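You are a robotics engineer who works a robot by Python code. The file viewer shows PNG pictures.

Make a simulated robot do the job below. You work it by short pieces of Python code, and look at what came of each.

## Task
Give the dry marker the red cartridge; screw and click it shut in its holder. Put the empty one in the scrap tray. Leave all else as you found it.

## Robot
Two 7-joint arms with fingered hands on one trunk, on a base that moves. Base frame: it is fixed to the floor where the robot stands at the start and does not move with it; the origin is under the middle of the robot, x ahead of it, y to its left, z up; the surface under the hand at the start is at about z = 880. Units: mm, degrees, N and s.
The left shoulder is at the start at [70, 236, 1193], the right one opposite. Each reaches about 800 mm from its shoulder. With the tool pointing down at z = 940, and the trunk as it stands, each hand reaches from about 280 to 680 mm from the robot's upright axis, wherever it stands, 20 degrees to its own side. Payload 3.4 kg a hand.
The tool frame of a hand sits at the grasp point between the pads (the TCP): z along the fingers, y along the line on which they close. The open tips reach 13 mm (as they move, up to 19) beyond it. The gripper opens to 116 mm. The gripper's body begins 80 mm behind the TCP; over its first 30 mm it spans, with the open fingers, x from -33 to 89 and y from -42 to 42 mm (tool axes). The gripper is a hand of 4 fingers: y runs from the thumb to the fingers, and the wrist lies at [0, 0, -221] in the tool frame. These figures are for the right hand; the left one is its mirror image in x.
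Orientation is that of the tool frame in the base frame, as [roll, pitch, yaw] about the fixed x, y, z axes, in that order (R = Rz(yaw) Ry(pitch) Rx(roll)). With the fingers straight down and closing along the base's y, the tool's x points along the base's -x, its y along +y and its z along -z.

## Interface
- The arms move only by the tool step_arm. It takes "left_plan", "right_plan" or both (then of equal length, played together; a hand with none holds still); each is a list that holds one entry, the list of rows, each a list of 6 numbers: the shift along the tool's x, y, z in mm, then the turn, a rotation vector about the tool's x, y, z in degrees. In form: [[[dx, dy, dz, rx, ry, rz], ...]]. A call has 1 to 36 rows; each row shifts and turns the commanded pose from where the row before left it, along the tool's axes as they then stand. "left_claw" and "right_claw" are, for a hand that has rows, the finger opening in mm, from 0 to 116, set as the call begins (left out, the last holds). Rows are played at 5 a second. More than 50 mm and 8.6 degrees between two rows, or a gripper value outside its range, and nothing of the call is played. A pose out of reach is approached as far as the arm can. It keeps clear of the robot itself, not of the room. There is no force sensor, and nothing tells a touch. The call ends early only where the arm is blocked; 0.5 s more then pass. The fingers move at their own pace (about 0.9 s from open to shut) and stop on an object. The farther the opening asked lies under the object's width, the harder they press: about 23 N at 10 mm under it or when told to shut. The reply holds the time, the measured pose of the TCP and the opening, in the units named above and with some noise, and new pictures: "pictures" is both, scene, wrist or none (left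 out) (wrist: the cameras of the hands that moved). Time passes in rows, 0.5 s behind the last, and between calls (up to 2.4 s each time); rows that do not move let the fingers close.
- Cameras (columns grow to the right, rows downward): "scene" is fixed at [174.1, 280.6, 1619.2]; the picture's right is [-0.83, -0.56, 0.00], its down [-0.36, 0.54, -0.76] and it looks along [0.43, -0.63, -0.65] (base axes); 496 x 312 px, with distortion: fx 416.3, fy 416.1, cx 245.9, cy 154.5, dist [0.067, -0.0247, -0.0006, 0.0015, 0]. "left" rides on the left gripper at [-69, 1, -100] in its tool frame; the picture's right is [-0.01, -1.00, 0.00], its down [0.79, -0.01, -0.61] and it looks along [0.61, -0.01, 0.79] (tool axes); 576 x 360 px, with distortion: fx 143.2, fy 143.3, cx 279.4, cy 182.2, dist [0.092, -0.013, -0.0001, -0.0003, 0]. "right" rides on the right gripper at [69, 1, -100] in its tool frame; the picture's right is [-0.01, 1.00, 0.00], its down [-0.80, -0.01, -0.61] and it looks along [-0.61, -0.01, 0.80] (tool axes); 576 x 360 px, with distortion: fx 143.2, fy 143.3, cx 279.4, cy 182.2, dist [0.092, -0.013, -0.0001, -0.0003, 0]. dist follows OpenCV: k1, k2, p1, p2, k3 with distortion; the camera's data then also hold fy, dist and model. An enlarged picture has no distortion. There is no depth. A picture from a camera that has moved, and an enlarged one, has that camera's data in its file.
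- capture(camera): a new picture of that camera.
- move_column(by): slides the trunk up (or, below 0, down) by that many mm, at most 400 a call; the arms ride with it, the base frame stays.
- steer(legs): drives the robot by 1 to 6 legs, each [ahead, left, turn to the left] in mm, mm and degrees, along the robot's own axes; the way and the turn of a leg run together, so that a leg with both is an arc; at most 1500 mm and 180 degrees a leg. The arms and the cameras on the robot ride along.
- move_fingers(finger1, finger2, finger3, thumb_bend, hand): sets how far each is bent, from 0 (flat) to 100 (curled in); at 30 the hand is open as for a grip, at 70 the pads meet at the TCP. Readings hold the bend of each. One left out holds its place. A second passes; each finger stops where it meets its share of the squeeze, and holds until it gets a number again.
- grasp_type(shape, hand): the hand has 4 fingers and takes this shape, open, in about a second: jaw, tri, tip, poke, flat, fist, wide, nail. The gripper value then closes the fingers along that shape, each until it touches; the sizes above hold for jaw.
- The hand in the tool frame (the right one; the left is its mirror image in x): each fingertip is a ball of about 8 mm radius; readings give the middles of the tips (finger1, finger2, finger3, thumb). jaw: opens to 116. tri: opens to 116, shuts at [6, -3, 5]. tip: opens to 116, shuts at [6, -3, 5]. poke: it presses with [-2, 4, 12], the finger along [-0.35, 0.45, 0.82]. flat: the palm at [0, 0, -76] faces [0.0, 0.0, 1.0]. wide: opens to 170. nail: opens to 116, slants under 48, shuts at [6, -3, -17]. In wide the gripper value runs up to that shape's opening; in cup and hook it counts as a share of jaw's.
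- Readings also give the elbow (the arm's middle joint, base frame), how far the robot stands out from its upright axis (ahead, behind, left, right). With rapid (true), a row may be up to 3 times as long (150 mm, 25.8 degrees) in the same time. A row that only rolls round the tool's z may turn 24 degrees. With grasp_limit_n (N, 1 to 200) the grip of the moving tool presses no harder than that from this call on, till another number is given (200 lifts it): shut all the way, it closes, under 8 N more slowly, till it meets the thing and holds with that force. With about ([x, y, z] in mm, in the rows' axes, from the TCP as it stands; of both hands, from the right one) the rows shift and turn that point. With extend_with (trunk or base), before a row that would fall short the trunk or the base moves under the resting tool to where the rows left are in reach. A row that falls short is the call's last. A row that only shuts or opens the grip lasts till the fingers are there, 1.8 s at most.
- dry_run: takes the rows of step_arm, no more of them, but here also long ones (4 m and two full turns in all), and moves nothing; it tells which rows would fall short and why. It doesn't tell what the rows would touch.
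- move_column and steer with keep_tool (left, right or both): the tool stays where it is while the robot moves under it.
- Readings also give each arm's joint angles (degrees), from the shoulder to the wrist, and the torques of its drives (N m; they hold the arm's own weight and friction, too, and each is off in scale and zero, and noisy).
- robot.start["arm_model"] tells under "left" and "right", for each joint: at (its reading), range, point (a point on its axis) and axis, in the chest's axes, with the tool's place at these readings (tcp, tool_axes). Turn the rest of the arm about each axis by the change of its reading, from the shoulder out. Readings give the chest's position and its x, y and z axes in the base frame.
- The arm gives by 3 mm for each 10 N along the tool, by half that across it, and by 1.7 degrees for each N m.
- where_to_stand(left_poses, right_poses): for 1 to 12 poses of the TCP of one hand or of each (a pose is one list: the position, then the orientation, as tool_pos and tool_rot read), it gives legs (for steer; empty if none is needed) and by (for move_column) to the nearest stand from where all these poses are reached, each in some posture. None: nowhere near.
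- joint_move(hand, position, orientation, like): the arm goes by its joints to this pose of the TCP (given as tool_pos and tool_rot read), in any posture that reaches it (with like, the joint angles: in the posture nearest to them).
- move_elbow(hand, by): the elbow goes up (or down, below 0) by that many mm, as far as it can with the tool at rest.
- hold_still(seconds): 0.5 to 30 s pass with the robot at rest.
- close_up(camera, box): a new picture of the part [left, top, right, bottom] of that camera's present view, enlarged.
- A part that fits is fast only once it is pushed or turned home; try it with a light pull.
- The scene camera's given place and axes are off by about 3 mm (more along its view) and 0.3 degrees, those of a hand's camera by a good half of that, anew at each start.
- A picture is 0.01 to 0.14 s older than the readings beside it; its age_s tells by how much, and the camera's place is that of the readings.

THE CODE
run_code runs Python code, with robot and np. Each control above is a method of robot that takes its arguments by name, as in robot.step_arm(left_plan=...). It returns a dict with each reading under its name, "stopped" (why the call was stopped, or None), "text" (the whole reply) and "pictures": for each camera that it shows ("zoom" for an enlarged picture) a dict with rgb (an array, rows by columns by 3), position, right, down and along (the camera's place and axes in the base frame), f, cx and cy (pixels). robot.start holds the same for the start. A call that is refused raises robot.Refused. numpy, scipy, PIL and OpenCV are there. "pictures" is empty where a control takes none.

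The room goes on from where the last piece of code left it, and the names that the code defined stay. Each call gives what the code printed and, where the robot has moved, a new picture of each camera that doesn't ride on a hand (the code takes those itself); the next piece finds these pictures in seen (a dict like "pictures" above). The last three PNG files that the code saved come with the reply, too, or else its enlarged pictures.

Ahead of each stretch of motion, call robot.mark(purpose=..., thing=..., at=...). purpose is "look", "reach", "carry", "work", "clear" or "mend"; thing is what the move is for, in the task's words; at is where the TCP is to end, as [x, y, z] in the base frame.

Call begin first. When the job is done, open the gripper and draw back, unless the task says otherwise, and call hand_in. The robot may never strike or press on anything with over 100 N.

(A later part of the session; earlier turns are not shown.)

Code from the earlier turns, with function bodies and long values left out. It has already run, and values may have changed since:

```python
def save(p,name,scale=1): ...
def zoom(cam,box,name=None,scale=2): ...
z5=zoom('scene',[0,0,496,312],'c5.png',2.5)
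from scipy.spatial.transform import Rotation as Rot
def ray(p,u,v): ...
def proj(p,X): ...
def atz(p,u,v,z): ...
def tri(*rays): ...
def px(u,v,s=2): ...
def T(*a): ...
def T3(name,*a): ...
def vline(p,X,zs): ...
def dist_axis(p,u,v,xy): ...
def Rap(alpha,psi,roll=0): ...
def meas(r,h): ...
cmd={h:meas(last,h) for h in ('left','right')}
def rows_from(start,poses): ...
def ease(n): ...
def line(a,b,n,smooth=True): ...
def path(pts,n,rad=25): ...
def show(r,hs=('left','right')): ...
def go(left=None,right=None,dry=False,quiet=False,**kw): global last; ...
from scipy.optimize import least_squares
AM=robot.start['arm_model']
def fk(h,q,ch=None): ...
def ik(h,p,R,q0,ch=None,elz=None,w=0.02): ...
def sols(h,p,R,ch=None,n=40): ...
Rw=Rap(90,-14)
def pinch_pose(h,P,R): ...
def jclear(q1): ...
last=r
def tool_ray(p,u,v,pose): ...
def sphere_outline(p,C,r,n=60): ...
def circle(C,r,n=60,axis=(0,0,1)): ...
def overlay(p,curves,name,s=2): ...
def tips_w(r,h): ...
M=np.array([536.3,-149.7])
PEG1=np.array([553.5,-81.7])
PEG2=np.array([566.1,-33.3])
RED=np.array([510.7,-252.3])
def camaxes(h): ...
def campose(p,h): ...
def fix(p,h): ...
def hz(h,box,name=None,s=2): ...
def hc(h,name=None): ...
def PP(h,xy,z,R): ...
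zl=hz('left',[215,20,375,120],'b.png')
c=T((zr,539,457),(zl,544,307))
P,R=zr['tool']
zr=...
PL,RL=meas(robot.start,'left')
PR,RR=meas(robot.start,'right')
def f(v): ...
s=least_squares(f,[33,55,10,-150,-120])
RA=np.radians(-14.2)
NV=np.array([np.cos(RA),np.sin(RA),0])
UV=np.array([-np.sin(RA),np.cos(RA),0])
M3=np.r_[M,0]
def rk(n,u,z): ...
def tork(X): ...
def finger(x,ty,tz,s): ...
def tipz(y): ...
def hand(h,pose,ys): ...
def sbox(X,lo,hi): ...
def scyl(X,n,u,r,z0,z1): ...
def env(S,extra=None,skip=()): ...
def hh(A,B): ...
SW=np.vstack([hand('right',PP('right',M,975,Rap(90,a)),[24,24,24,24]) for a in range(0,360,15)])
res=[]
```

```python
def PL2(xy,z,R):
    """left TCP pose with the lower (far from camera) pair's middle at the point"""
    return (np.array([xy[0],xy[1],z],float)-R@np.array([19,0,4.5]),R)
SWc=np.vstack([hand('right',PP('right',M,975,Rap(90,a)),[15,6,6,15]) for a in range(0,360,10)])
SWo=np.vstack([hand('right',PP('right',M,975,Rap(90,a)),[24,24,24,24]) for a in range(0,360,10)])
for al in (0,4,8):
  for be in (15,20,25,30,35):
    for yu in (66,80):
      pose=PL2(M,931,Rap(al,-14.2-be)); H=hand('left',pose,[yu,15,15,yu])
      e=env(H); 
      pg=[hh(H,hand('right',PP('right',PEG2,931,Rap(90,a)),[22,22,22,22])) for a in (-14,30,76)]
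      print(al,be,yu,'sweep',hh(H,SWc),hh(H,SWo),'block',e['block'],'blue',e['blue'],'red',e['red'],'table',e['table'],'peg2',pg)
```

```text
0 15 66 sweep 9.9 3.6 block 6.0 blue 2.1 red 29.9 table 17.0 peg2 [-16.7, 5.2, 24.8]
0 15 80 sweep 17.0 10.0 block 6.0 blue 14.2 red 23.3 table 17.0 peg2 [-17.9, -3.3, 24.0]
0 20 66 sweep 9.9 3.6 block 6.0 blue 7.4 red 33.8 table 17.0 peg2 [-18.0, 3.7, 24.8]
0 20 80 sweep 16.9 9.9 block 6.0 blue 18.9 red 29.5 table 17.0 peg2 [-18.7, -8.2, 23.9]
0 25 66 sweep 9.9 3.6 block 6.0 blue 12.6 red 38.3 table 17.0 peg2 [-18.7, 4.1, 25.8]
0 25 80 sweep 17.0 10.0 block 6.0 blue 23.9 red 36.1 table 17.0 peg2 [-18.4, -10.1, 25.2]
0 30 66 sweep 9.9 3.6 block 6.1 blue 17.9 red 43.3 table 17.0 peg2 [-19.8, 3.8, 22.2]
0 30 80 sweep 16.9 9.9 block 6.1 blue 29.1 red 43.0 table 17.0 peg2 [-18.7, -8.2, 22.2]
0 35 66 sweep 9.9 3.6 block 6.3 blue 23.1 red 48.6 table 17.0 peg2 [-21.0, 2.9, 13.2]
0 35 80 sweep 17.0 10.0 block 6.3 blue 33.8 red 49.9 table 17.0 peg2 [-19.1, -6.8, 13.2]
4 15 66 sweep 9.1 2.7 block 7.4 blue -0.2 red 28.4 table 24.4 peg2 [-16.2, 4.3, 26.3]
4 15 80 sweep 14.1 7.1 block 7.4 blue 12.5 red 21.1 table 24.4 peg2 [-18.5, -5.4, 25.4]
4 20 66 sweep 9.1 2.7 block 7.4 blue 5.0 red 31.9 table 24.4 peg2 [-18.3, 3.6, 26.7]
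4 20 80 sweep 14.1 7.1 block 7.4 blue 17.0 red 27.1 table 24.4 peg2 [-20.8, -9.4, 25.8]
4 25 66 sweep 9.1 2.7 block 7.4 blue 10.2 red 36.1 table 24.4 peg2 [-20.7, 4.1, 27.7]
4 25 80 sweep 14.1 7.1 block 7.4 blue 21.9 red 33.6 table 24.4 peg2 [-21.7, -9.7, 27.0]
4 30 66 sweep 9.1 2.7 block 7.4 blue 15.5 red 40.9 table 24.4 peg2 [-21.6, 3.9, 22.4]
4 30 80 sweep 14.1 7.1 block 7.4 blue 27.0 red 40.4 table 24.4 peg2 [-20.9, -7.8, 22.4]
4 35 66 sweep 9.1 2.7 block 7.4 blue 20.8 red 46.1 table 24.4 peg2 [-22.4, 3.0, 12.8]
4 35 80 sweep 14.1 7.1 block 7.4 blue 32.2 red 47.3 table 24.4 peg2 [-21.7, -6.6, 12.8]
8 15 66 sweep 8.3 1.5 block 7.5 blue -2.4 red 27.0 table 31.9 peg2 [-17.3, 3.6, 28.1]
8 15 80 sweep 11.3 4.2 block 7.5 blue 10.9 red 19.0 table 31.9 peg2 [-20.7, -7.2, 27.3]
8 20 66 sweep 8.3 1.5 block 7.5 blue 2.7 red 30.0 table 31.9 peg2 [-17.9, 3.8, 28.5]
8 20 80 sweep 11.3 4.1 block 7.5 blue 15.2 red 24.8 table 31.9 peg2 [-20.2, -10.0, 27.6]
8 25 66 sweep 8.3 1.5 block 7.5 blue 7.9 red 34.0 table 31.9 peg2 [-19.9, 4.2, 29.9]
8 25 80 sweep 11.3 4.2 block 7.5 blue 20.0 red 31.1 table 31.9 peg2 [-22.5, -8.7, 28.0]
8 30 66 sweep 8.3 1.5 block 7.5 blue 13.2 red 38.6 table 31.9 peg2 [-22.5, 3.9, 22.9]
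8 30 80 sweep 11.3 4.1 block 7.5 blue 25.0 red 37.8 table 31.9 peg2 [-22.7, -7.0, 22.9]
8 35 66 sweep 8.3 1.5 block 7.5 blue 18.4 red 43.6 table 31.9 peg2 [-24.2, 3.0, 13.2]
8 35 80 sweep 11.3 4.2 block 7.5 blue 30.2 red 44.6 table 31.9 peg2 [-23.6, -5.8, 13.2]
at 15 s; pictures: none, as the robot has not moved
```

```python
RH=Rap(3,-36.5); HOLD=PL2(M,932,RH)
print(HOLD[0])
for q,el,m in sols('left',*HOLD,n=50)[:12]: print(q,el,round(m,1))
pre=(HOLD[0]-RH[:,2]*45+np.array([0,0,6]),RH)
Lp=path([cmd['left'],pre,HOLD],12,rad=25)
Rp=line(cmd['right'],PP('right',M,1000.5,Rw),5)
d=go(Lp,Rp,dry=True)
Hr=hand('right',cmd['right'],[17,6,6,17])
for ps in Lp:
    H=hand('left',ps,[82,33,33,82]); e=env(H,{'marker':(0,0,13,900,1030)}); print(ps[0],min(e,key=e.get),min(e.values()),hh(H,Hr))
```

```text
[ 533.5 -147.6  951.2]
[  50.5   14.   -89.6   91.2  -42.4  -43.4 -172. ] [ 281.3  273.8 1021. ] 37.0
[  52.2   13.9  -91.5   91.2  -41.9  -44.4 -170.4] [ 285.8  273.7 1026.6] 36.9
[  55.6   13.7  -95.3   91.2  -40.9  -46.4 -167.2] [ 294.3  272.9 1038. ] 36.7
[ 35.1  11.6 -72.7  91.2 -44.8 -33.8 172. ] [235.5 263.8 975.3] 34.6
[ 35.1  11.6 -72.7  91.2 -44.8 -33.8 172. ] [235.5 263.8 975.3] 34.6
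[ 35.1  11.6 -72.7  91.2 -44.8 -33.8 172. ] [235.5 263.8 975.3] 34.6
[ 24.7   7.2 -60.9  91.2 -43.2 -26.7 157.4] [198.4 244.7 950.3] 30.2
[ 43.6  13.5 -82.1  91.2 136.1  39.3   1.3] [262.  271.6 999.4] 27.9
[  79.4    5.7 -121.9   91.2  -30.1  -59.7 -144.3] [ 337.9  238.9 1129. ] 25.1
[  64.3   12.2 -105.    91.2  142.3   51.4   20.8] [ 313.9  266.5 1069.1] 21.7
[ 12.4  -1.9 -46.7  91.2 -31.  -18.  128. ] [148.8 205.6 931.7] 21.1
[  65.9   11.8 -106.7   91.2  142.9   52.3   22.3] [ 317.   264.6 1075. ] 21.1
left_plan 12 max step 14.4 4.3
right_plan 12 max step 2.9 0.0
left hand would fall short: row 5, 6, 7, 8, 9, 10, 11, 12 (row 5: the arm would meet the robot's body; short by 14.0 mm and 4.0 degrees; another posture of the arm reaches the last pose; with extend_with the robot looks for a place from which the rows are in reach)
left fingertips at the last pose, as now bent (base frame): [[558.0, -123.0, 970.0], [556.0, -121.0, 932.0], [516.0, -174.0, 932.0], [518.0, -175.0, 970.0]]
right fingertips at the last pose, as now bent (base frame): [[540.0, -134.0, 1001.0], [574.0, -154.0, 1001.0], [572.0, -165.0, 1001.0], [532.0, -167.0, 1001.0]]
[428.7 -96.3 997.9] table 90.0 98.0
[435.1 -98.6 994.4] table 86.3 92.3
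[ 443.7 -101.7  989.6] table 81.3 85.3
[ 453.8 -105.3  983.9] block 68.4 78.1
[ 465.1 -109.3  977.6] block 54.0 71.8
[ 476.9 -113.6  971. ] block 40.0 67.4
[ 488.9 -118.5  964.8] block 28.2 64.8
[ 500.9 -124.8  959.9] block 21.0 61.8
[ 512.1 -132.   956.3] block 14.6 58.7
[ 521.9 -139.   953.9] block 11.2 55.4
[ 529.2 -144.5  952.2] block 9.4 52.0
[ 533.5 -147.6  951.2] block 8.3 49.5
at 15 s; pictures: scene
```

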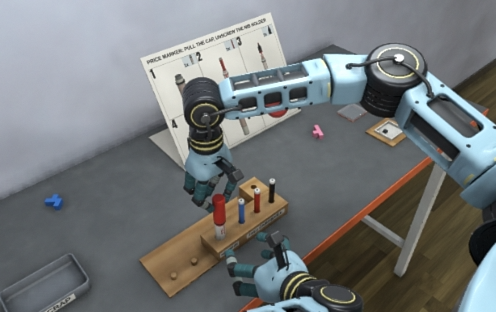

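```python
chest=np.array(last['chest position'])
def scan(name,pose,seed=(65,12,-105,91,-38,-50,-160)):
    print(name,pose[0])
    for ez in (1000,1050,1100,1150,1200):
        rg=np.array(AM['left']['range']); old=AM['left']['range']
        AM['left']['range']=[[-66,170],[-40,147],[-170,170],[2,144],[-260,260],[-115,115],[-330,330]]
        q,e,el=ik('left',pose[0],pose[1],np.array(seed,float),elz=ez,w=0.005); AM['left']['range']=old
        print('   ',q,e,el)
scan('hold -36',PL2(M,932,Rap(3,-36.5)))
scan('hold -45',PL2(M,932,Rap(3,-45)))
scan('empty up',PL2(M,1075,Rap(3,-40)))
scan('red',PL2(RED,973,Rap(3,-40)))
scan('red up',PL2(RED,1075,Rap(3,-40)))
for ro in (70,-70):
    scan('tray %d'%ro,PL2([735,125],935,Rap(45,-14,ro)))
```

```text
hold -36 [ 533.5 -147.6  951.2]
    [  44.2   13.5  -82.4   91.3  -43.6  -39.5 -178.5] 0.0 [ 263.2  272.  1000. ]
    [  59.3   13.3  -99.2   91.3  -39.5  -48.5 -164. ] 0.0 [ 302.6  271.2 1050. ]
    [  72.6    9.4 -113.9   91.3  -33.8  -55.9 -151.5] 0.0 [ 328.4  254.8 1100. ]
    [  84.6    2.3 -127.6   91.3  -26.7  -62.3 -138.8] 0.0 [ 341.5  224.1 1150. ]
    [  96.2   -9.2 -141.5   91.3  -17.   -67.8 -123.6] 0.0 [ 338.1  174.6 1200. ]
hold -45 [ 533.8 -147.2  951.2]
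    [  43.2   16.8  -78.6   91.   -44.2  -25.9 -178.7] 0.0 [ 259.5  287.8 1000. ]
    [  58.6   17.4  -96.5   91.   -45.7  -35.5 -160.1] 0.0 [ 298.9  290.5 1050. ]
    [  72.3   14.  -112.3   91.   -42.9  -44.2 -146.3] 0.0 [ 325.9  276.4 1100. ]
    [  84.6    7.1 -127.1   91.   -37.8  -52.4 -133.3] 0.0 [ 341.6  247.1 1150. ]
    [  96.2   -4.4 -142.1   91.   -29.8  -60.7 -118.5] 0.0 [ 342.3  197.4 1200. ]
empty up [ 533.6 -147.5 1094.2]
    [  42.3   10.9  -61.1  107.    -9.1  -42.6 -221.4] 0.0 [ 264.7  262.7 1000. ]
    [  56.4   16.6  -74.1  107.   -11.6  -45.  -202.1] 0.0 [ 299.6  287.4 1050. ]
    [  69.3   18.7  -86.2  107.   -12.7  -47.4 -186.7] 0.0 [ 321.9  296.6 1100. ]
    [  81.6   18.3  -97.7  107.   -12.9  -49.8 -172.8] 0.0 [ 335.3  295.  1150. ]
    [  93.4   15.7 -108.7  107.   -12.4  -52.1 -159.5] 0.0 [ 340.8  283.7 1200. ]
red [ 508.  -250.1  992.2]
    [  43.3   -4.4  -78.4   81.3  -37.8  -39.4 -191.2] 0.0 [ 260.2  186.7 1000. ]
    [  58.6   -3.4  -93.9   81.4  -32.2  -47.4 -174.6] 0.0 [ 301.   191.1 1050. ]
    [  71.6   -5.8 -107.1   81.4  -25.7  -53.2 -161. ] 0.0 [ 323.2  181.  1100. ]
    [  83.6  -10.9 -119.3   81.4  -18.2  -57.7 -147.7] 0.0 [ 330.8  159.5 1150. ]
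    [  95.9  -19.4 -131.8   81.4   -9.   -60.8 -132.8] 0.0 [ 321.5  124.8 1200. ]
red up [ 508.  -250.1 1094.2]
    [  40.7   -9.5  -64.    91.3  -20.9  -44.6 -220.5] 0.0 [ 253.2  165.  1000. ]
    [  56.8   -3.9  -77.3   91.3  -17.7  -49.7 -200.6] 0.0 [ 300.6  189.4 1050. ]
    [  69.8   -2.2  -88.2   91.3  -14.   -53.  -185.9] 0.0 [ 326.1  196.7 1100. ]
    [  81.7   -2.9  -98.4   91.3  -10.   -55.3 -172.8] 0.0 [ 338.5  193.7 1150. ]
    [  93.3   -5.6 -108.1   91.3   -5.5  -56.7 -159.9] 0.0 [ 339.7  182.  1200. ]
tray 70 [732.1 107.3 942.8]
    [  49.5    5.4  -27.6   63.2   17.6  -61.5 -330. ] 4.7 [ 294.9  248.1 1034.6]
    [  53.6    9.5  -36.3   61.1   24.8  -59.8 -326.1] 0.0 [ 303.6  264.  1050. ]
    [  67.1   19.9  -66.7   61.1   44.   -51.2 -310.9] 0.0 [ 319.9  304.2 1100. ]
    [  80.9   22.3  -92.6   61.1   58.6  -41.9 -300.7] 0.0 [ 330.6  313.  1150. ]
    [  94.4   18.7 -118.4   61.1   73.8  -31.  -292.7] 0.0 [ 337.5  300.  1200. ]
tray -70 [740.7 142.  942.8]
    [  47.    -4.5   -4.3   61.1    6.2  -63.3 -208.2] 3.5 [ 289.4  212.2 1028.3]
    [  53.2   10.8  -31.5   59.3   26.3  -59.2 -192.3] 0.0 [ 302.5  272.4 1050. ]
    [  66.6   22.5  -64.3   59.4   47.2  -49.8 -176.9] 0.0 [ 316.2  316.5 1100. ]
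    [  80.7   25.2  -92.    59.4   62.9  -40.  -167.2] 0.0 [ 326.3  326.5 1150. ]
    [  94.6   21.6 -119.6   59.4   80.   -28.6 -160.4] 0.0 [ 333.9  313.4 1200. ]
at 15 s; pictures: none, as the robot has not moved
```

```python
qL=np.array(last['left_joint angles']); print(qL)
def jpath(q0,q1,ys,verbose=False,n=21):
    mn=[1e9,1e9]; lo=1e9; dev=0; p0=fk('left',q0)[0]; p1=fk('left',q1)[0]
    for t in np.linspace(0,1,n):
        p,R,pts=fk('left',q0+(q1-q0)*t); H=hand('left',(p,R),ys); e=env(H,{'marker':(0,0,13,900,1030)}); d=hh(H,Hr)
        mn=[min(mn[0],min(e.values())),min(mn[1],d)]; lo=min(lo,p[2]); dev=max(dev,np.linalg.norm(np.cross(p-p0,p1-p0))/np.linalg.norm(p1-p0))
        if verbose: print(round(t,2),p,R[:,2].round(2).tolist(),R[:,0].round(2).tolist(),min(e,key=e.get),min(e.values()),d)
    return mn,round(lo),round(dev)
for back,up,psi,al,ez in [(60,15,-42,3,1150),(60,30,-42,3,1170),(80,30,-42,3,1150),(70,20,-50,0,1150),(90,40,-55,0,1150)]:
    Rr=Rap(al,psi); pp=PL2(M,932,Rr)[0]-Rr[:,2]*back+np.array([0,0,up])
    q1,e,el=ik('left',pp,Rr,np.array([84,5,-127,95,-30,-60,-138.]),elz=ez)
    print(pp,q1,e,el,jpath(qL,q1,[33]*4))
Rr=Rap(3,-42); pp=PL2(M,932,Rr)[0]-Rr[:,2]*60+np.array([0,0,15]); q1,e,el=ik('left',pp,Rr,np.array([84,5,-127,95,-30,-60,-138.]),elz=1150)
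jpath(qL,q1,[33]*4,True,11)
```

```text
[  95.4    7.4 -112.9  125.2 -163.3   86.6   21.7]
[ 489.2 -107.3  969.3] [  84.3   17.2 -124.8  108.5  -35.6  -60.4 -144.4] 0.0 [ 335.5  294.2 1150. ] ([20.8, 39.3], 873, 199)
[ 489.2 -107.3  984.3] [  88.7   16.3 -126.4  110.6  -32.6  -61.5 -143.1] 0.0 [ 338.7  290.6 1170. ] ([23.0, 32.8], 875, 176)
[474.3 -93.9 985.4] [  84.    22.2 -122.6  115.1  -35.4  -60.6 -149. ] 0.0 [ 329.4  317.  1150. ] ([26.3, 50.1], 879, 170)
[488.4 -92.6 971. ] [  84.3   23.3 -126.4  107.6  -51.4  -52.1 -134.4] 0.0 [ 327.5  323.  1150. ] ([16.1, 45.2], 869, 183)
[482.1 -72.3 991. ] [  83.4   33.2 -121.6  111.9  -60.1  -41.7 -131.9] 0.0 [ 309.2  365.1 1150. ] ([13.0, 50.1], 878, 144)
0.0 [ 422.6  -91.9 1001.9] [0.84, -0.34, -0.42] [-0.39, 0.16, -0.91] table 94.1 91.0
0.1 [387.4 -98.9 936.1] [0.63, -0.38, -0.67] [-0.49, 0.47, -0.73] table 34.4 110.2
0.2 [ 338.3 -105.4  891.5] [0.36, -0.43, -0.83] [-0.49, 0.67, -0.56] table 20.8 143.8
0.3 [ 287.  -117.2  873. ] [0.09, -0.5, -0.86] [-0.42, 0.77, -0.48] table 51.7 175.6
0.4 [ 247.1 -136.4  879.4] [-0.14, -0.6, -0.78] [-0.36, 0.77, -0.53] table 71.9 188.3
0.5 [ 230.1 -160.9  904. ] [-0.26, -0.74, -0.62] [-0.36, 0.67, -0.65] table 83.2 187.0
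0.6 [ 242.7 -184.5  936.3] [-0.24, -0.87, -0.42] [-0.39, 0.49, -0.78] table 83.0 166.3
0.7 [ 284.7 -198.3  965.5] [-0.09, -0.97, -0.24] [-0.39, 0.25, -0.88] table 63.5 137.3
0.8 [ 348.8 -193.6  982.7] [0.17, -0.98, -0.11] [-0.32, 0.05, -0.95] table 58.5 111.2
0.9 [ 422.  -163.7  983.7] [0.47, -0.88, -0.04] [-0.18, -0.04, -0.98] marker 58.6 61.7
1.0 [ 489.2 -107.3  969.3] [0.74, -0.67, -0.05] [-0.04, 0.04, -1.0] block 36.4 40.0
at 15 s; pictures: none, as the robot has not moved
```

```python
def track(h,q,poses,w=0.05):
    out=[]
    for p,R in poses:
        q,e,el=ik(h,p,R,q,w=w); out.append((q.copy(),e,el))
    return out
t0=track('left',np.array(robot.start['left_joint angles']),line(meas(robot.start,'left'),(np.array([425,-95,1000.]),Rap(25,-22)),26))
for q,e,el in t0[::5]+[t0[-1]]: print(q,e,el)
print()
for psi in (-60,-70,-80):
    W1=(np.array([450,-70,1015.]),Rap(28,psi))
    tr=track('left',qL,line(cmd['left'],W1,12)); q,e,el=tr[-1]; w_=fk('left',q)[2][5]; d=w_-el
    print(psi,q,e,el,'forearm heading',np.degrees(np.arctan2(d[1],d[0])).round(),'slope',np.degrees(np.arcsin(-d[2]/np.linalg.norm(d))).round())
```

```text
[ 94.8  19.6 -71.   89.1 -86.2 110.3 -19.3] 0.0 [ 335.1  302.  1224.7]
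[ 93.3  21.1 -72.4  99.4 -93.4 103.8 -16. ] 0.0 [ 334.1  309.  1216.9]
[  91.1   21.8  -77.4  113.3 -108.9   95.    -9.4] 0.0 [ 334.2  311.7 1204.3]
[  88.7   19.5  -87.4  123.3 -132.4   89.2   -0.3] 0.0 [ 337.5  300.  1188.4]
[  86.3   14.4  -99.4  125.7 -156.1   88.     7.7] 0.0 [ 341.2  276.5 1170.7]
[  93.3    7.7 -111.7  124.1 -164.    86.6   19.8] 0.0 [ 344.9  246.1 1198.3]
[  93.3    7.7 -111.7  124.1 -164.    86.6   19.8] 0.0 [ 344.9  246.1 1198.3]

-60 [  80.3   41.5  -95.1  124.2 -144.2   31.9  -41.2] 0.0 [ 290.3  395.9 1152.8] forearm heading -78.0 slope 6.0
-70 [  89.5   41.8 -103.5  118.8 -120.1   17.8  -64.2] 0.0 [ 292.6  397.4 1184.2] forearm heading -72.0 slope 12.0
-80 [ 115.9   29.5 -132.8  111.9 -134.5  -10.6  -37.8] 0.0 [ 302.   352.2 1283.8] forearm heading -64.0 slope 33.0
at 15 s; pictures: none, as the robot has not moved
```

```python
RH=Rap(3,-38); HOLD=PL2(M,932,RH)
pre=(HOLD[0]-RH[:,2]*42+np.array([0,0,4]),RH)
def swing(p1,a1,p2,a2,n=26):
    return path([cmd['left'],(np.array([440,-72,1008.]),Rap(a1,p1)),(np.array([455,-75,985.]),Rap(a2,p2)),pre],n,rad=35)
for args in [(-72,27,-72,-2),(-75,25,-68,-2),(-70,25,-70,-5)]:
    Lp=swing(*args); tr=track('left',qL,Lp); Q=np.array([t[0] for t in tr])
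    print(args,'max step',np.abs(np.diff(Q,axis=0)).max(0),'end',Q[-1],tr[-1][1],tr[-1][2])
Lp=swing(-72,27,-72,-2); tr=track('left',qL,Lp)
for (q,e,el),ps in zip(tr,Lp):
    H=hand('left',ps,[82,33,33,82]); en=env(H,{'marker':(0,0,13,900,1030)}); print(ps[0],q,e,el,min(en,key=en.get),min(en.values()),hh(H,Hr))
d=go(Lp,dry=True)
```

```text
(-72, 27, -72, -2) max step [47.3 18.9 37.1  3.1  9.  10.5 51.6] end [  -6.3  -11.3  -32.7  102.7 -164.    18.6 -118.5] 0.0 [ 65.6 166.6 926.5]
(-75, 25, -68, -2) max step [55.  23.5 42.7  2.8 12.7 10.6 61.1] end [  -6.3  -11.3  -32.7  102.7 -164.    18.6 -118.5] 0.0 [ 65.6 166.6 926.5]
(-70, 25, -70, -5) max step [55.1 23.  42.9  3.4  9.8 10.5 60.8] end [  -6.3  -11.3  -32.7  102.7 -164.    18.6 -118.5] 0.0 [ 65.6 166.6 926.5]
[ 425.4  -94.3 1000.2] [  95.6    8.1 -113.2  124.9 -163.6   84.2   21. ] 0.0 [ 344.3  248.3 1208.9] table 92.5 99.6
[ 426.1  -93.3 1000.6] [  97.4    9.3 -114.4  125.8 -164.    81.1   21.3] 0.0 [ 343.4  254.6 1216.9] table 92.8 96.8
[ 426.9  -92.1 1001. ] [ 101.7    9.9 -117.3  126.9 -164.    76.5   23.7] 0.0 [ 340.8  258.2 1235.8] table 93.2 93.3
[ 427.9  -90.5 1001.6] [ 109.5    8.7 -122.6  128.  -164.    70.    29.8] 0.1 [ 333.3  253.4 1270.1] table 93.8 89.0
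[ 429.1  -88.7 1002.2] [ 128.7   -3.3 -133.6  128.8 -164.    59.5   51.4] 2.6 [ 294.3  199.7 1347.6] table 94.4 84.1
[ 430.4  -86.7 1002.9] [ 112.9   14.1 -123.5  129.  -164.    58.    24.6] 12.0 [ 325.8  279.4 1284. ] table 95.1 78.7
[ 431.8  -84.5 1003.6] [  65.6   33.   -86.4  129.1 -164.    57.4  -27. ] 9.3 [ 294.3  360.6 1093.4] table 95.8 72.8
[ 433.4  -82.2 1004.5] [  65.5   36.1  -87.1  128.9 -164.    50.1  -29.9] 0.0 [ 287.3  373.9 1095.4] table 96.7 66.6
[ 435.   -79.7 1005.3] [  68.9   39.   -88.6  127.6 -157.5   41.7  -35.1] 0.0 [ 285.6  385.9 1110.4] marker 92.8 60.1
[ 436.7  -77.1 1006.2] [  73.9   41.3  -91.9  125.5 -149.1   32.9  -41.8] 0.0 [ 285.6  394.8 1129.6] marker 87.0 53.5
[ 438.5  -74.7 1006.7] [  80.4   42.5  -97.6  122.8 -140.    23.7  -48.9] 0.0 [ 287.4  399.6 1152.3] marker 81.5 47.5
[ 440.8  -73.2 1005.5] [  84.2   42.9 -102.6  120.3 -136.2   15.1  -53. ] 0.0 [ 287.9  401.6 1164.5] marker 77.9 44.0
[ 443.5  -72.8 1002.5] [  81.5   43.7 -102.7  118.1 -138.1    8.5  -54.8] 0.0 [ 284.1  404.5 1154.5] marker 76.5 43.2
[446.5 -73.3 998. ] [  71.6   44.6  -96.5  115.8 -142.8    3.7  -57.3] 0.0 [ 273.   407.6 1121.9] marker 77.2 45.1
[449.6 -73.9 993.3] [  62.2   44.3  -90.6  112.8 -145.5   -2.   -61. ] 0.0 [ 261.1  406.4 1091.9] block 74.0 47.7
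[453.1 -75.3 988.7] [  54.4   42.9  -85.5  109.7 -146.7   -6.8  -64.9] 0.0 [ 250.4  401.1 1066.6] table 62.2 50.4
[457.9 -78.8 984.2] [  46.5   40.7  -79.2  107.8 -147.5   -7.5  -69.1] 0.0 [ 238.   392.6 1041.2] table 52.0 53.0
[463.7 -84.1 979.8] [  37.7   37.3  -71.2  107.3 -149.2   -4.1  -73.2] 0.0 [ 221.   379.8 1013.1] table 45.6 55.5
[470.3 -90.7 975.7] [  28.3   32.1  -62.2  107.6 -153.7    2.3  -76.2] 0.0 [198.4 359.6 983. ] table 42.2 57.6
[476.6 -97.2 971.9] [  20.5   26.   -55.1  107.7 -159.6    7.9  -78.2] 0.0 [175.8 334.2 958.4] table 39.6 59.6
[ 482.4 -103.1  968.4] [  14.2   19.4  -49.8  107.3 -164.    12.1  -81.9] 0.0 [153.9 305.8 940.1] block 35.2 61.4
[ 487.5 -108.4  965.3] [   8.    11.8  -44.3  106.5 -164.    15.3  -91.2] 0.0 [128.8 271.8 926.3] block 30.6 63.0
[ 492.  -113.   962.6] [   2.7    4.3  -39.9  105.5 -164.    17.3 -100.2] 0.0 [105.7 237.5 919.8] block 26.8 63.6
[ 495.7 -116.8  960.3] [  -1.4   -2.5  -36.5  104.4 -164.    18.3 -108.1] 0.0 [ 87.  206.8 919.6] block 23.9 64.1
[ 498.6 -119.7  958.6] [  -4.4   -7.8  -34.1  103.5 -164.    18.6 -114.3] 0.0 [ 73.7 182.7 922.8] block 21.7 64.3
[ 500.5 -121.7  957.4] [  -6.3  -11.3  -32.7  102.7 -164.    18.6 -118.5] 0.0 [ 65.6 166.6 926.5] block 20.2 64.5
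left_plan 26 max step 10.2 5.9
left hand would fall short: row 6, 7, 8, 9, 10, 11, 12, 13, 14, 15, 16 (row 6: joint 5 at its end (1 is at the shoulder); short by 2.0 mm and 4.0 degrees; another posture of the arm reaches the last pose; with extend_with the robot looks for a place from which the rows are in reach)
left fingertips at the last pose, as now bent (base frame): [[525.0, -98.0, 976.0], [524.0, -96.0, 938.0], [483.0, -148.0, 938.0], [484.0, -149.0, 976.0]]
at 15 s; pictures: scene
```

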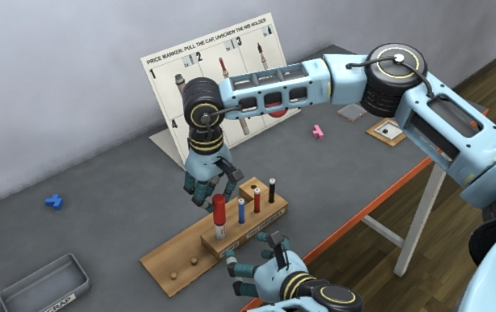

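```python
best=[]
for psi in (-55,-65,-75):
  for al in (0,8):
    for pos in ([470,-70,1000],[470,-70,1030],[480,-40,1030],[490,-60,1020],[450,-60,1040]):
      for ez in (1190,1230):
        Rr=Rap(al,psi); q1,e,el=ik('left',np.array(pos,float),Rr,np.array([95,30,-120,110,-70,-40,-105.]),elz=ez)
        if e>0.5: continue
        mn,lo,dev=jpath(qL,q1,[33]*4,n=13); best.append((lo,psi,al,pos,ez,q1,mn,dev))
best.sort(key=lambda b:-b[0])
for b in best[:14]: print(b)
```

```text
(933, -75, 8, [480, -40, 1030], 1190, array([  92.9,   44.5, -117.6,  109.1, -126.9,  -19. ,  -62.5]), [25.8, 50.0], 68)
(923, -75, 8, [450, -60, 1040], 1190, array([  92.7,   44.7, -116. ,  116. , -108.2,  -14.5,  -81.5]), [17.1, 56.7], 57)
(921, -75, 8, [490, -60, 1020], 1190, array([  92.8,   38.8, -119.1,  104.7, -119.6,  -20.5,  -68. ]), [14.1, 31.5], 79)
(920, -75, 8, [470, -70, 1030], 1190, array([  92.6,   39.9, -117.3,  109.9, -110.9,  -17. ,  -77.3]), [13.6, 34.6], 66)
(909, -75, 0, [480, -40, 1030], 1190, array([  93.5,   41.2, -124.2,  106.2, -113.6,  -32.3,  -75.7]), [0.5, 54.2], 85)
(907, -75, 8, [480, -40, 1030], 1230, array([ 104.2,   38.7, -131.5,  109.1, -109. ,  -27.3,  -73.6]), [0.9, 52.3], 92)
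(906, -75, 0, [450, -60, 1040], 1190, array([  93.3,   41.5, -122.6,  113.3, -103.1,  -28.7,  -87.6]), [0.3, 58.8], 62)
(905, -75, 8, [450, -60, 1040], 1230, array([ 104. ,   39.3, -128.9,  116. ,  -96. ,  -23.4,  -87.4]), [1.7, 56.7], 76)
(902, -75, 0, [470, -70, 1030], 1190, array([  93.2,   36.6, -123.9,  107. , -103.7,  -31.3,  -84.5]), [-5.5, 36.7], 73)
(901, -75, 8, [470, -70, 1030], 1230, array([ 103.3,   34.2, -130. ,  109.8,  -97.5,  -26.1,  -83.5]), [-5.3, 34.6], 81)
(900, -75, 0, [490, -60, 1020], 1190, array([  93.4,   35. , -125.9,  101.6, -108.6,  -34.5,  -78.2]), [-9.1, 33.8], 95)
(898, -65, 8, [480, -40, 1030], 1190, array([  93. ,   45.5, -118.5,  116.8,  -73.7,  -18. , -114.5]), [8.5, 57.9], 104)
(898, -75, 8, [470, -70, 1000], 1190, array([  93.2,   36.2, -123.7,  106.8, -105.3,  -23.2,  -83. ]), [-8.9, 43.4], 105)
(897, -75, 8, [490, -60, 1020], 1230, array([ 103.4,   32.5, -132.5,  104.7, -103.5,  -29.5,  -76.3]), [-9.1, 31.5], 100)
at 15 s; pictures: none, as the robot has not moved
```

```python
W0=(np.array([436,-82,1010.]),Rap(36,-42)); W1=(np.array([452,-68,1020.]),Rap(24,-70))
Lp=path([cmd['left'],W0,W1],12,rad=40); tr=track('left',qL,Lp)
for (q,e,el),ps in zip(tr,Lp):
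    H=hand('left',ps,[33,33,33,33]); en=env(H,{'marker':(0,0,13,900,1030)}); print(ps[0],q,e,el,min(en,key=en.get),min(en.values()),hh(H,Hr))
Rp=line(cmd['right'],PP('right',M,1000.5,Rw),6)
d=go(Lp,Rp,dry=True)
qm=tr[-1][0]
pre=(HOLD[0]-RH[:,2]*55+np.array([0,0,22]),RH)
q1,e,el=ik('left',*pre,np.array([88,10,-127,105,-28,-65,-142.]),elz=1170); print(pre[0],q1,e,el)
print(jpath(qm,q1,[33]*4,True,11))
```

```text
[ 425.9  -93.9 1000.8] [  96.     8.5 -112.7  124.9 -162.3   83.5   20.3] 0.0 [ 344.1  250.3 1210.6] marker 92.4 86.7
[ 427.5  -92.  1002.3] [  97.4   11.2 -112.5  126.  -161.1   78.9   17.9] 0.0 [ 342.6  263.2 1217.3] marker 92.6 83.7
[ 429.6  -89.5 1004.2] [  99.3   14.7 -112.4  127.1 -159.1   72.5   14.5] 0.0 [ 339.5  279.8 1226. ] marker 91.7 79.7
[ 432.1  -86.6 1006.5] [ 101.5   18.6 -112.5  127.7 -156.2   64.6    9.9] 0.0 [ 334.5  298.  1235.9] marker 88.7 75.3
[ 435.   -83.5 1008.8] [ 103.7   22.5 -113.4  127.8 -154.2   56.     5.2] 0.0 [ 328.   316.2 1244.2] marker 85.8 70.7
[ 438.1  -80.4 1011.1] [ 105.3   26.2 -114.9  127.6 -154.    47.1    1. ] 0.0 [ 320.9  333.6 1249. ] marker 82.9 66.2
[ 441.2  -77.5 1013.2] [ 105.7   30.  -116.6  127.  -156.3   38.4   -2.4] 0.0 [ 313.9  350.4 1248.3] marker 80.4 62.1
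[ 444.2  -74.8 1015.1] [ 104.9   33.4 -117.6  125.8 -159.9   30.    -5.1] 0.0 [ 307.5  365.5 1242.5] marker 78.2 58.4
[ 447.   -72.4 1016.9] [ 104.1   36.1 -118.2  124.  -162.9   22.1   -7.4] 0.0 [ 302.2  376.6 1237.1] marker 76.5 55.2
[ 449.3  -70.4 1018.3] [ 102.7   38.  -117.9  122.  -164.    15.5  -10.7] 0.0 [ 298.4  384.6 1230.5] marker 75.2 52.7
[ 451.   -68.9 1019.4] [ 101.7   39.2 -117.7  120.2 -164.    10.4  -13.6] 0.0 [ 296.1  389.1 1225.9] marker 74.4 51.0
[ 452.  -68. 1020.] [ 101.2   39.6 -117.6  119.1 -164.     7.5  -15.1] 0.0 [ 295.1  390.9 1224. ] marker 73.9 50.1
left_plan 12 max step 4.9 5.8
right_plan 12 max step 2.3 0.0
every row is in reach
left fingertips at the last pose, as now bent (base frame): [[487.0, -66.0, 1035.0], [482.0, -52.0, 1001.0], [419.0, -73.0, 1001.0], [424.0, -88.0, 1035.0]]
right fingertips at the last pose, as now bent (base frame): [[540.0, -134.0, 1001.0], [574.0, -154.0, 1001.0], [572.0, -165.0, 1001.0], [532.0, -167.0, 1001.0]]
[ 490.3 -113.7  976.1] [  88.9   10.9 -128.1  108.4  -27.9  -67.8 -142.6] 0.0 [ 342.6  265.3 1170. ]
0.0 [ 452.  -68. 1020.] [0.31, -0.86, -0.41] [-0.14, 0.38, -0.91] marker 73.9 50.1
0.1 [ 415.   -88.6 1008.5] [0.16, -0.9, -0.4] [-0.16, 0.38, -0.91] marker 80.9 73.9
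0.2 [ 384.6 -107.8 1010. ] [0.04, -0.94, -0.33] [-0.18, 0.32, -0.93] table 97.1 86.8
0.3 [ 365.2 -125.3 1020.4] [-0.03, -0.97, -0.23] [-0.2, 0.23, -0.95] marker 101.7 82.8
0.4 [ 359.1 -140.2 1034.6] [-0.03, -0.99, -0.11] [-0.22, 0.11, -0.97] marker 102.3 75.1
0.5 [ 366.5 -151.5 1047.3] [0.03, -1.0, 0.01] [-0.23, -0.01, -0.97] marker 96.7 64.4
0.6 [ 385.3 -158.1 1053.6] [0.15, -0.98, 0.09] [-0.22, -0.12, -0.97] marker 85.1 54.4
0.7 [ 412.  -158.6 1050.1] [0.31, -0.94, 0.13] [-0.17, -0.19, -0.97] marker 70.4 45.0
0.8 [ 441.7 -151.8 1035.3] [0.48, -0.87, 0.12] [-0.11, -0.19, -0.97] marker 44.4 48.3
0.9 [ 469.4 -136.9 1009.9] [0.65, -0.76, 0.05] [-0.06, -0.12, -0.99] marker 27.2 26.6
1.0 [ 490.3 -113.7  976.1] [0.79, -0.61, -0.05] [-0.04, 0.03, -1.0] block 39.4 33.5
([27.2, 26.6], 976, 122)
at 15 s; pictures: scene
```

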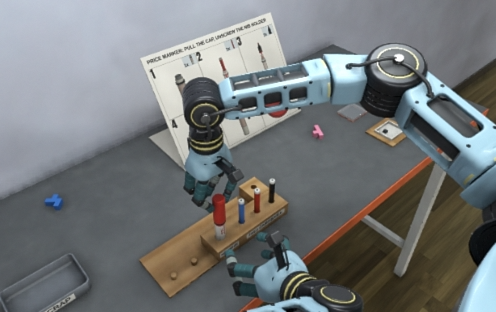

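```python
for a0,a1,p1 in [(36,34,-68),(38,38,-66),(38,36,-70),(40,40,-62),(36,30,-72)]:
    W0=(np.array([436,-82,1008.]),Rap(a0,-42)); W1=(np.array([452,-72,1012.]),Rap(a1,p1))
    Lp=path([cmd['left'],W0,W1],11,rad=40); tr=track('left',qL,Lp); qm=tr[-1][0]
    print((a0,a1,p1),qm,tr[-1][2],jpath(qm,q1,[33]*4,n=15))
```

```text
(36, 34, -68) [ 116.2   29.2 -127.8  118.2 -147.3    9.1  -16.2] [ 301.7  349.7 1287.6] ([27.1, 22.6], 976, 121)
(38, 38, -66) [ 120.4   25.7 -129.2  118.  -133.4   11.   -23.9] [ 299.9  334.9 1306.7] ([26.6, 22.2], 976, 118)
(38, 36, -70) [ 120.3   26.1 -131.2  116.5 -138.7    4.9  -22.2] [ 299.6  337.1 1305.4] ([26.2, 21.5], 976, 114)
(40, 40, -62) [ 117.3   27.  -124.2  119.  -126.5   19.2  -29.2] [ 303.4  339.2 1295.2] ([26.6, 22.5], 976, 123)
(36, 30, -72) [ 111.5   32.5 -126.   116.6 -156.2    4.   -14.7] [ 302.3  363.6 1266.3] ([27.3, 22.1], 976, 117)
at 15 s; pictures: none, as the robot has not moved
```

```python
W0=(np.array([436,-82,1008.]),Rap(36,-42)); W1=(np.array([452,-72,1012.]),Rap(30,-68))
Lp=path([cmd['left'],W0,W1],11,rad=40)
Rp=line(cmd['right'],PP('right',M+1.0*UV[:2],1000.7,Rw),6)
d=go(Lp,Rp,dry=True)
if 'every row' in d['text']:
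    robot.mark(purpose='reach',thing='marker barrel',at=[float(v) for v in HOLD[0]])
    r=go(Lp,Rp)
    qm=np.array(r['left_joint angles']); chest=np.array(r['chest position'])
    Hr=hand('right',cmd['right'],[17,6,6,17])
    for psi,pos,ez in [(-55,[478,-86,985],1190),(-50,[480,-92,982],1180),(-45,[484,-102,978],1180)]:
        Rr=Rap(2,psi); q1,e,el=ik('left',np.array(pos,float),Rr,np.array([90,20,-127,108,-45,-55,-130.]),elz=ez)
        tr=track('left',q1,path([(np.array(pos,float),Rr),(HOLD[0]-RH[:,2]*25,RH),HOLD],10))
        print(psi,q1,e,jpath(qm,q1,[33]*4,n=15),'-> hold',tr[-1])
```

```text
left_plan 11 max step 4.7 5.8
right_plan 11 max step 2.3 0.0
every row is in reach
left fingertips at the last pose, as now bent (base frame): [[487.0, -71.0, 1026.0], [480.0, -53.0, 993.0], [419.0, -77.0, 993.0], [426.0, -94.0, 1026.0]]
right fingertips at the last pose, as now bent (base frame): [[540.0, -133.0, 1001.0], [575.0, -153.0, 1001.0], [572.0, -164.0, 1001.0], [532.0, -166.0, 1001.0]]
t 18.5 stopped None
left [ 452.5  -68.7 1011.2] [179.6, 60.0, 111.6] err [ 0.5  3.3 -0.8] [ 0.1 -0.2 -0.1] gap 50.1 bend [53.0, 53.0, 53.0, 53.0]
   tips [[-18.6, 33.3, 4.1], [19.0, 32.5, 3.8], [19.2, -33.0, 3.7], [-19.0, -33.6, 3.9]]
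   q [105.4, 36.6, -119.0, 120.1, -144.4, 13.1, -29.2] tq [8.56, -0.13, 4.84, -1.44, -0.2, -0.3, 0.05] elb [297.1, 379.4, 1242.4]
right [ 554.9 -153.2 1004.7] [-179.8, 0.0, 166.0] err [-0.1  0.1 -0.5] [-0.2  0.  -0. ] gap 15.1 bend [65.0, 72.0, 72.0, 62.0]
   tips [[19.4, 16.4, 4.3], [-18.7, 3.7, 3.4], [-18.6, -5.2, 2.5], [18.3, -17.7, 3.7]]
   q [107.5, 28.4, -110.5, 76.3, -72.3, 82.4, 148.0] tq [13.83, 0.36, 5.25, -2.06, -0.17, 0.0, -0.07] elb [313.9, -344.7, 1261.0]
-55 [  93.5   23.5 -132.7  111.6  -52.7  -50.1 -127.3] 0.0 ([54.9, 40.9], 985, 78) -> hold (array([  82.6,    4.3, -125.3,   91.2,  -29.7,  -59.6, -140.2]), 0.0, array([ 340.9,  234.5, 1142.1]))
-50 [  91.1   21.2 -130.7  111.8  -45.1  -54.8 -134.2] 0.0 ([50.1, 37.9], 982, 90) -> hold (array([  82.1,    4.7, -124.7,   91.2,  -30. ,  -59.3, -140.8]), 0.0, array([ 340.5,  236.2, 1139.7]))
-45 [  91.1   15.4 -131.3  110.4  -37.3  -61.8 -136.7] 0.0 ([40.7, 31.6], 978, 104) -> hold (array([  84.1,    3.3, -127. ,   91.2,  -28.7,  -60.4, -138.6]), 0.0, array([ 341.9,  230. , 1148.2]))
at 19 s; pictures: scene
```

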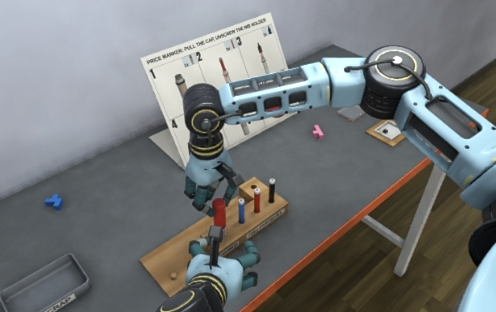

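```python
def jm(h,pose,like):
    global last
    r=robot.joint_move(hand=h,position=[float(v) for v in pose[0]],orientation=[float(v) for v in Rot.from_matrix(pose[1]).as_euler('xyz',degrees=True)],like=[float(v) for v in like])
    last=r; cmd[h]=(np.array(pose[0],float),pose[1]); show(r,[h]); return r
tp=(np.array([478,-86,985.]),Rap(2,-55)); q1,e,el=ik('left',*tp,np.array([90,20,-127,108,-45,-55,-130.]),elz=1190)
r=jm('left',tp,q1)
r=robot.move_fingers(hand='left',finger1=18,thumb_bend=18); last=r; show(r)
a=hc('left','a.png'); print(a['tool'][0])
zs=zoom('scene',[130,130,330,312],'b.png')
b=hc('right','c.png')
```

```text
t 20.6 stopped None
left [476.9 -86.  984.4] [-175.4, 87.8, 129.4] err [-1.1  0.  -0.6] [ 0.1  0.3 -0.2] gap 49.6 bend [53.0, 53.0, 53.0, 52.0]
   tips [[-18.6, 33.3, 4.1], [19.0, 32.5, 3.8], [19.2, -33.0, 3.7], [-19.0, -33.6, 3.9]]
   q [91.7, 25.5, -130.5, 112.2, -53.5, -48.5, -129.1] tq [8.84, -0.07, 4.18, -0.11, -0.44, -0.71, 0.03] elb [327.8, 334.7, 1181.6]
t 22.0 stopped None
left [476.8 -86.2 984.5] [-175.3, 87.9, 129.6] err [-1.2 -0.2 -0.5] [-0.   0.2 -0.1] gap 124.2 bend [32.0, 53.0, 53.0, 20.0]
   tips [[-18.9, 63.4, 4.1], [19.0, 32.5, 3.8], [19.2, -33.0, 3.7], [-19.0, -76.6, -0.4]]
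   q [91.7, 25.4, -130.5, 112.2, -53.4, -48.5, -129.2] tq [9.31, 0.91, 4.14, -0.37, -0.47, -0.67, 0.07] elb [327.8, 334.7, 1181.6]
right [ 554.9 -153.4 1004.8] [-179.8, 0.0, 166.0] err [-0.1 -0.1 -0.4] [-0.2  0.  -0. ] gap 15.0 bend [65.0, 72.0, 72.0, 62.0]
   tips [[19.4, 16.4, 4.3], [-18.7, 3.7, 3.4], [-18.6, -5.2, 2.5], [18.3, -17.7, 3.7]]
   q [107.4, 28.4, -110.5, 76.3, -72.3, 82.3, 148.0] tq [13.48, 0.02, 5.1, -2.17, -0.19, 0.03, -0.05] elb [313.9, -344.7, 1261.0]
[477.2 -85.9 983.5]
at 22 s; pictures: scene, a.png, b.png, c.png
```

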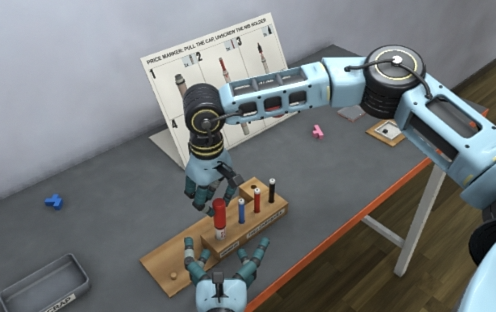

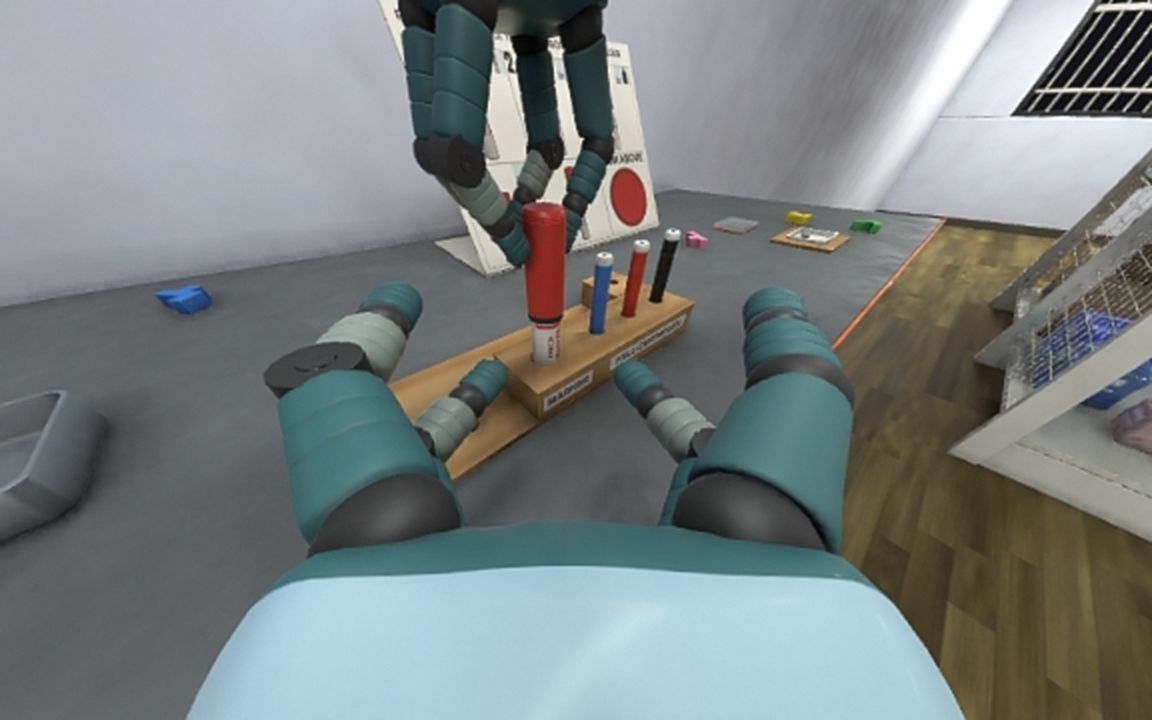

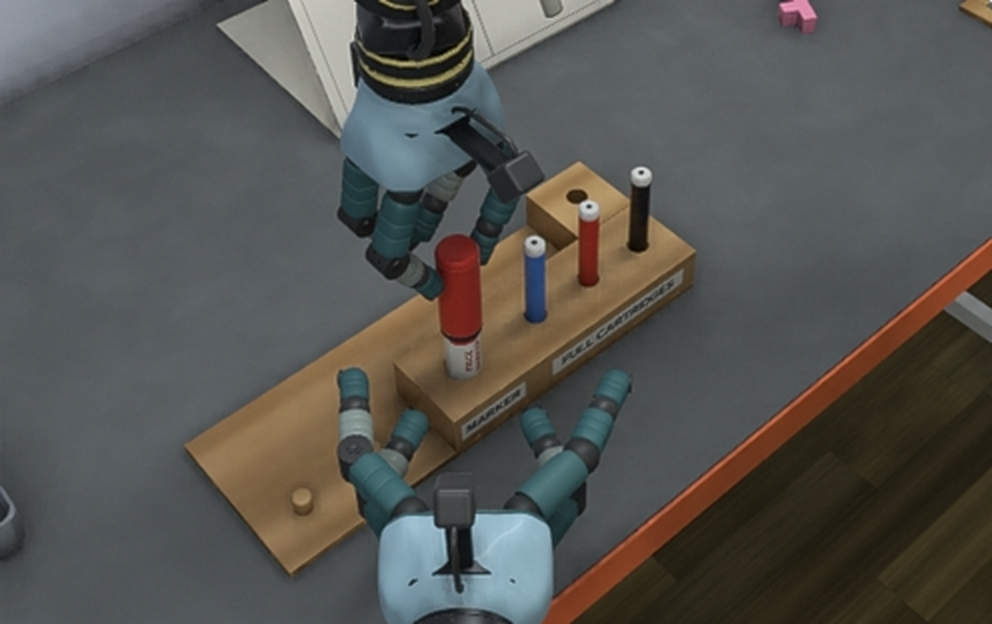

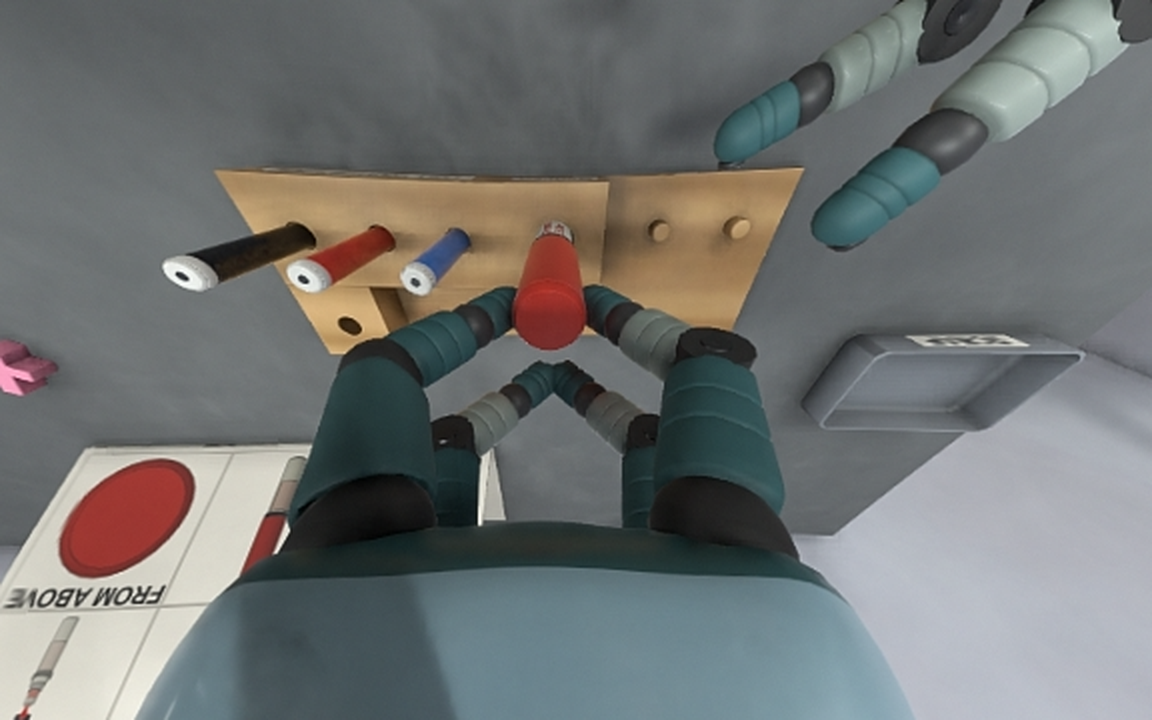

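```python
Lp=path([cmd['left'],(HOLD[0]-RH[:,2]*28+np.array([0,0,3]),RH),HOLD],10,rad=20)
for ps in Lp:
    H=hand('left',ps,[66,33,33,78]); en=env(H,{'marker':(0,0,13,900,1020)}); print(ps[0],sorted(en.items(),key=lambda x:x[1])[:3],hh(H,Hr))
d=go(Lp,dry=True)
if 'every row' in d['text']:
    robot.mark(purpose='reach',thing='marker barrel',at=[float(v) for v in HOLD[0]])
    r=go(Lp)
    a=hz('left',[200,110,360,210],'a.png'); print(a['tool'][0])
    b=hz('right',[205,70,365,170],'b.png'); print(b['tool'][0])
    zs=zoom('scene',[150,160,300,280],'c.png')
```

```text
[480.2 -88.9 983.1] [('table', 53.8), ('block', 55.2), ('marker', 60.0)] 41.9
[484.1 -94.  979.7] [('block', 49.8), ('table', 50.6), ('marker', 55.1)] 41.2
[ 489.2 -100.9  975.2] [('block', 42.8), ('table', 46.3), ('marker', 48.5)] 41.0
[ 495.3 -108.8  969.9] [('block', 35.3), ('marker', 41.0), ('table', 41.4)] 41.6
[ 501.7 -117.4  964.2] [('block', 27.5), ('marker', 33.0), ('table', 36.1)] 40.9
[ 508.9 -125.8  959.3] [('block', 20.0), ('marker', 24.5), ('table', 31.4)] 40.1
[ 516.6 -133.5  955.7] [('block', 13.2), ('marker', 17.7), ('table', 27.9)] 39.6
[ 523.9 -140.   953.2] [('block', 10.4), ('marker', 13.6), ('table', 25.5)] 38.9
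[ 530.1 -144.8  951.9] [('block', 9.1), ('marker', 11.8), ('blue', 21.2)] 38.1
[ 533.5 -147.5  951.2] [('block', 8.3), ('marker', 11.5), ('blue', 17.9)] 37.7
left_plan 10 max step 12.1 3.3
every row is in reach
left fingertips at the last pose, as now bent (base frame): [[576.0, -101.0, 970.0], [556.0, -123.0, 932.0], [516.0, -175.0, 932.0], [487.0, -209.0, 970.0]]
t 25.2 stopped None
left [ 533.4 -148.5  951.3] [-177.8, 87.0, 144.4] err [-0.1 -1.   0.1] [-0.1  0.1  0.2] gap 139.0 bend [18.0, 53.0, 53.0, 19.0]
   tips [[-18.9, 76.9, -1.3], [19.0, 32.5, 3.8], [19.2, -33.0, 3.7], [-18.9, -76.8, -0.7]]
   q [78.9, 7.2, -120.7, 92.0, -32.1, -57.9, -144.7] tq [10.24, 0.04, 4.46, -0.06, -0.76, -0.48, 0.05] elb [337.3, 247.9, 1125.7]
[ 533.4 -149.1  949.8]
[ 554.9 -155.  1006. ]
at 25 s; pictures: scene, a.png, b.png, c.png
```

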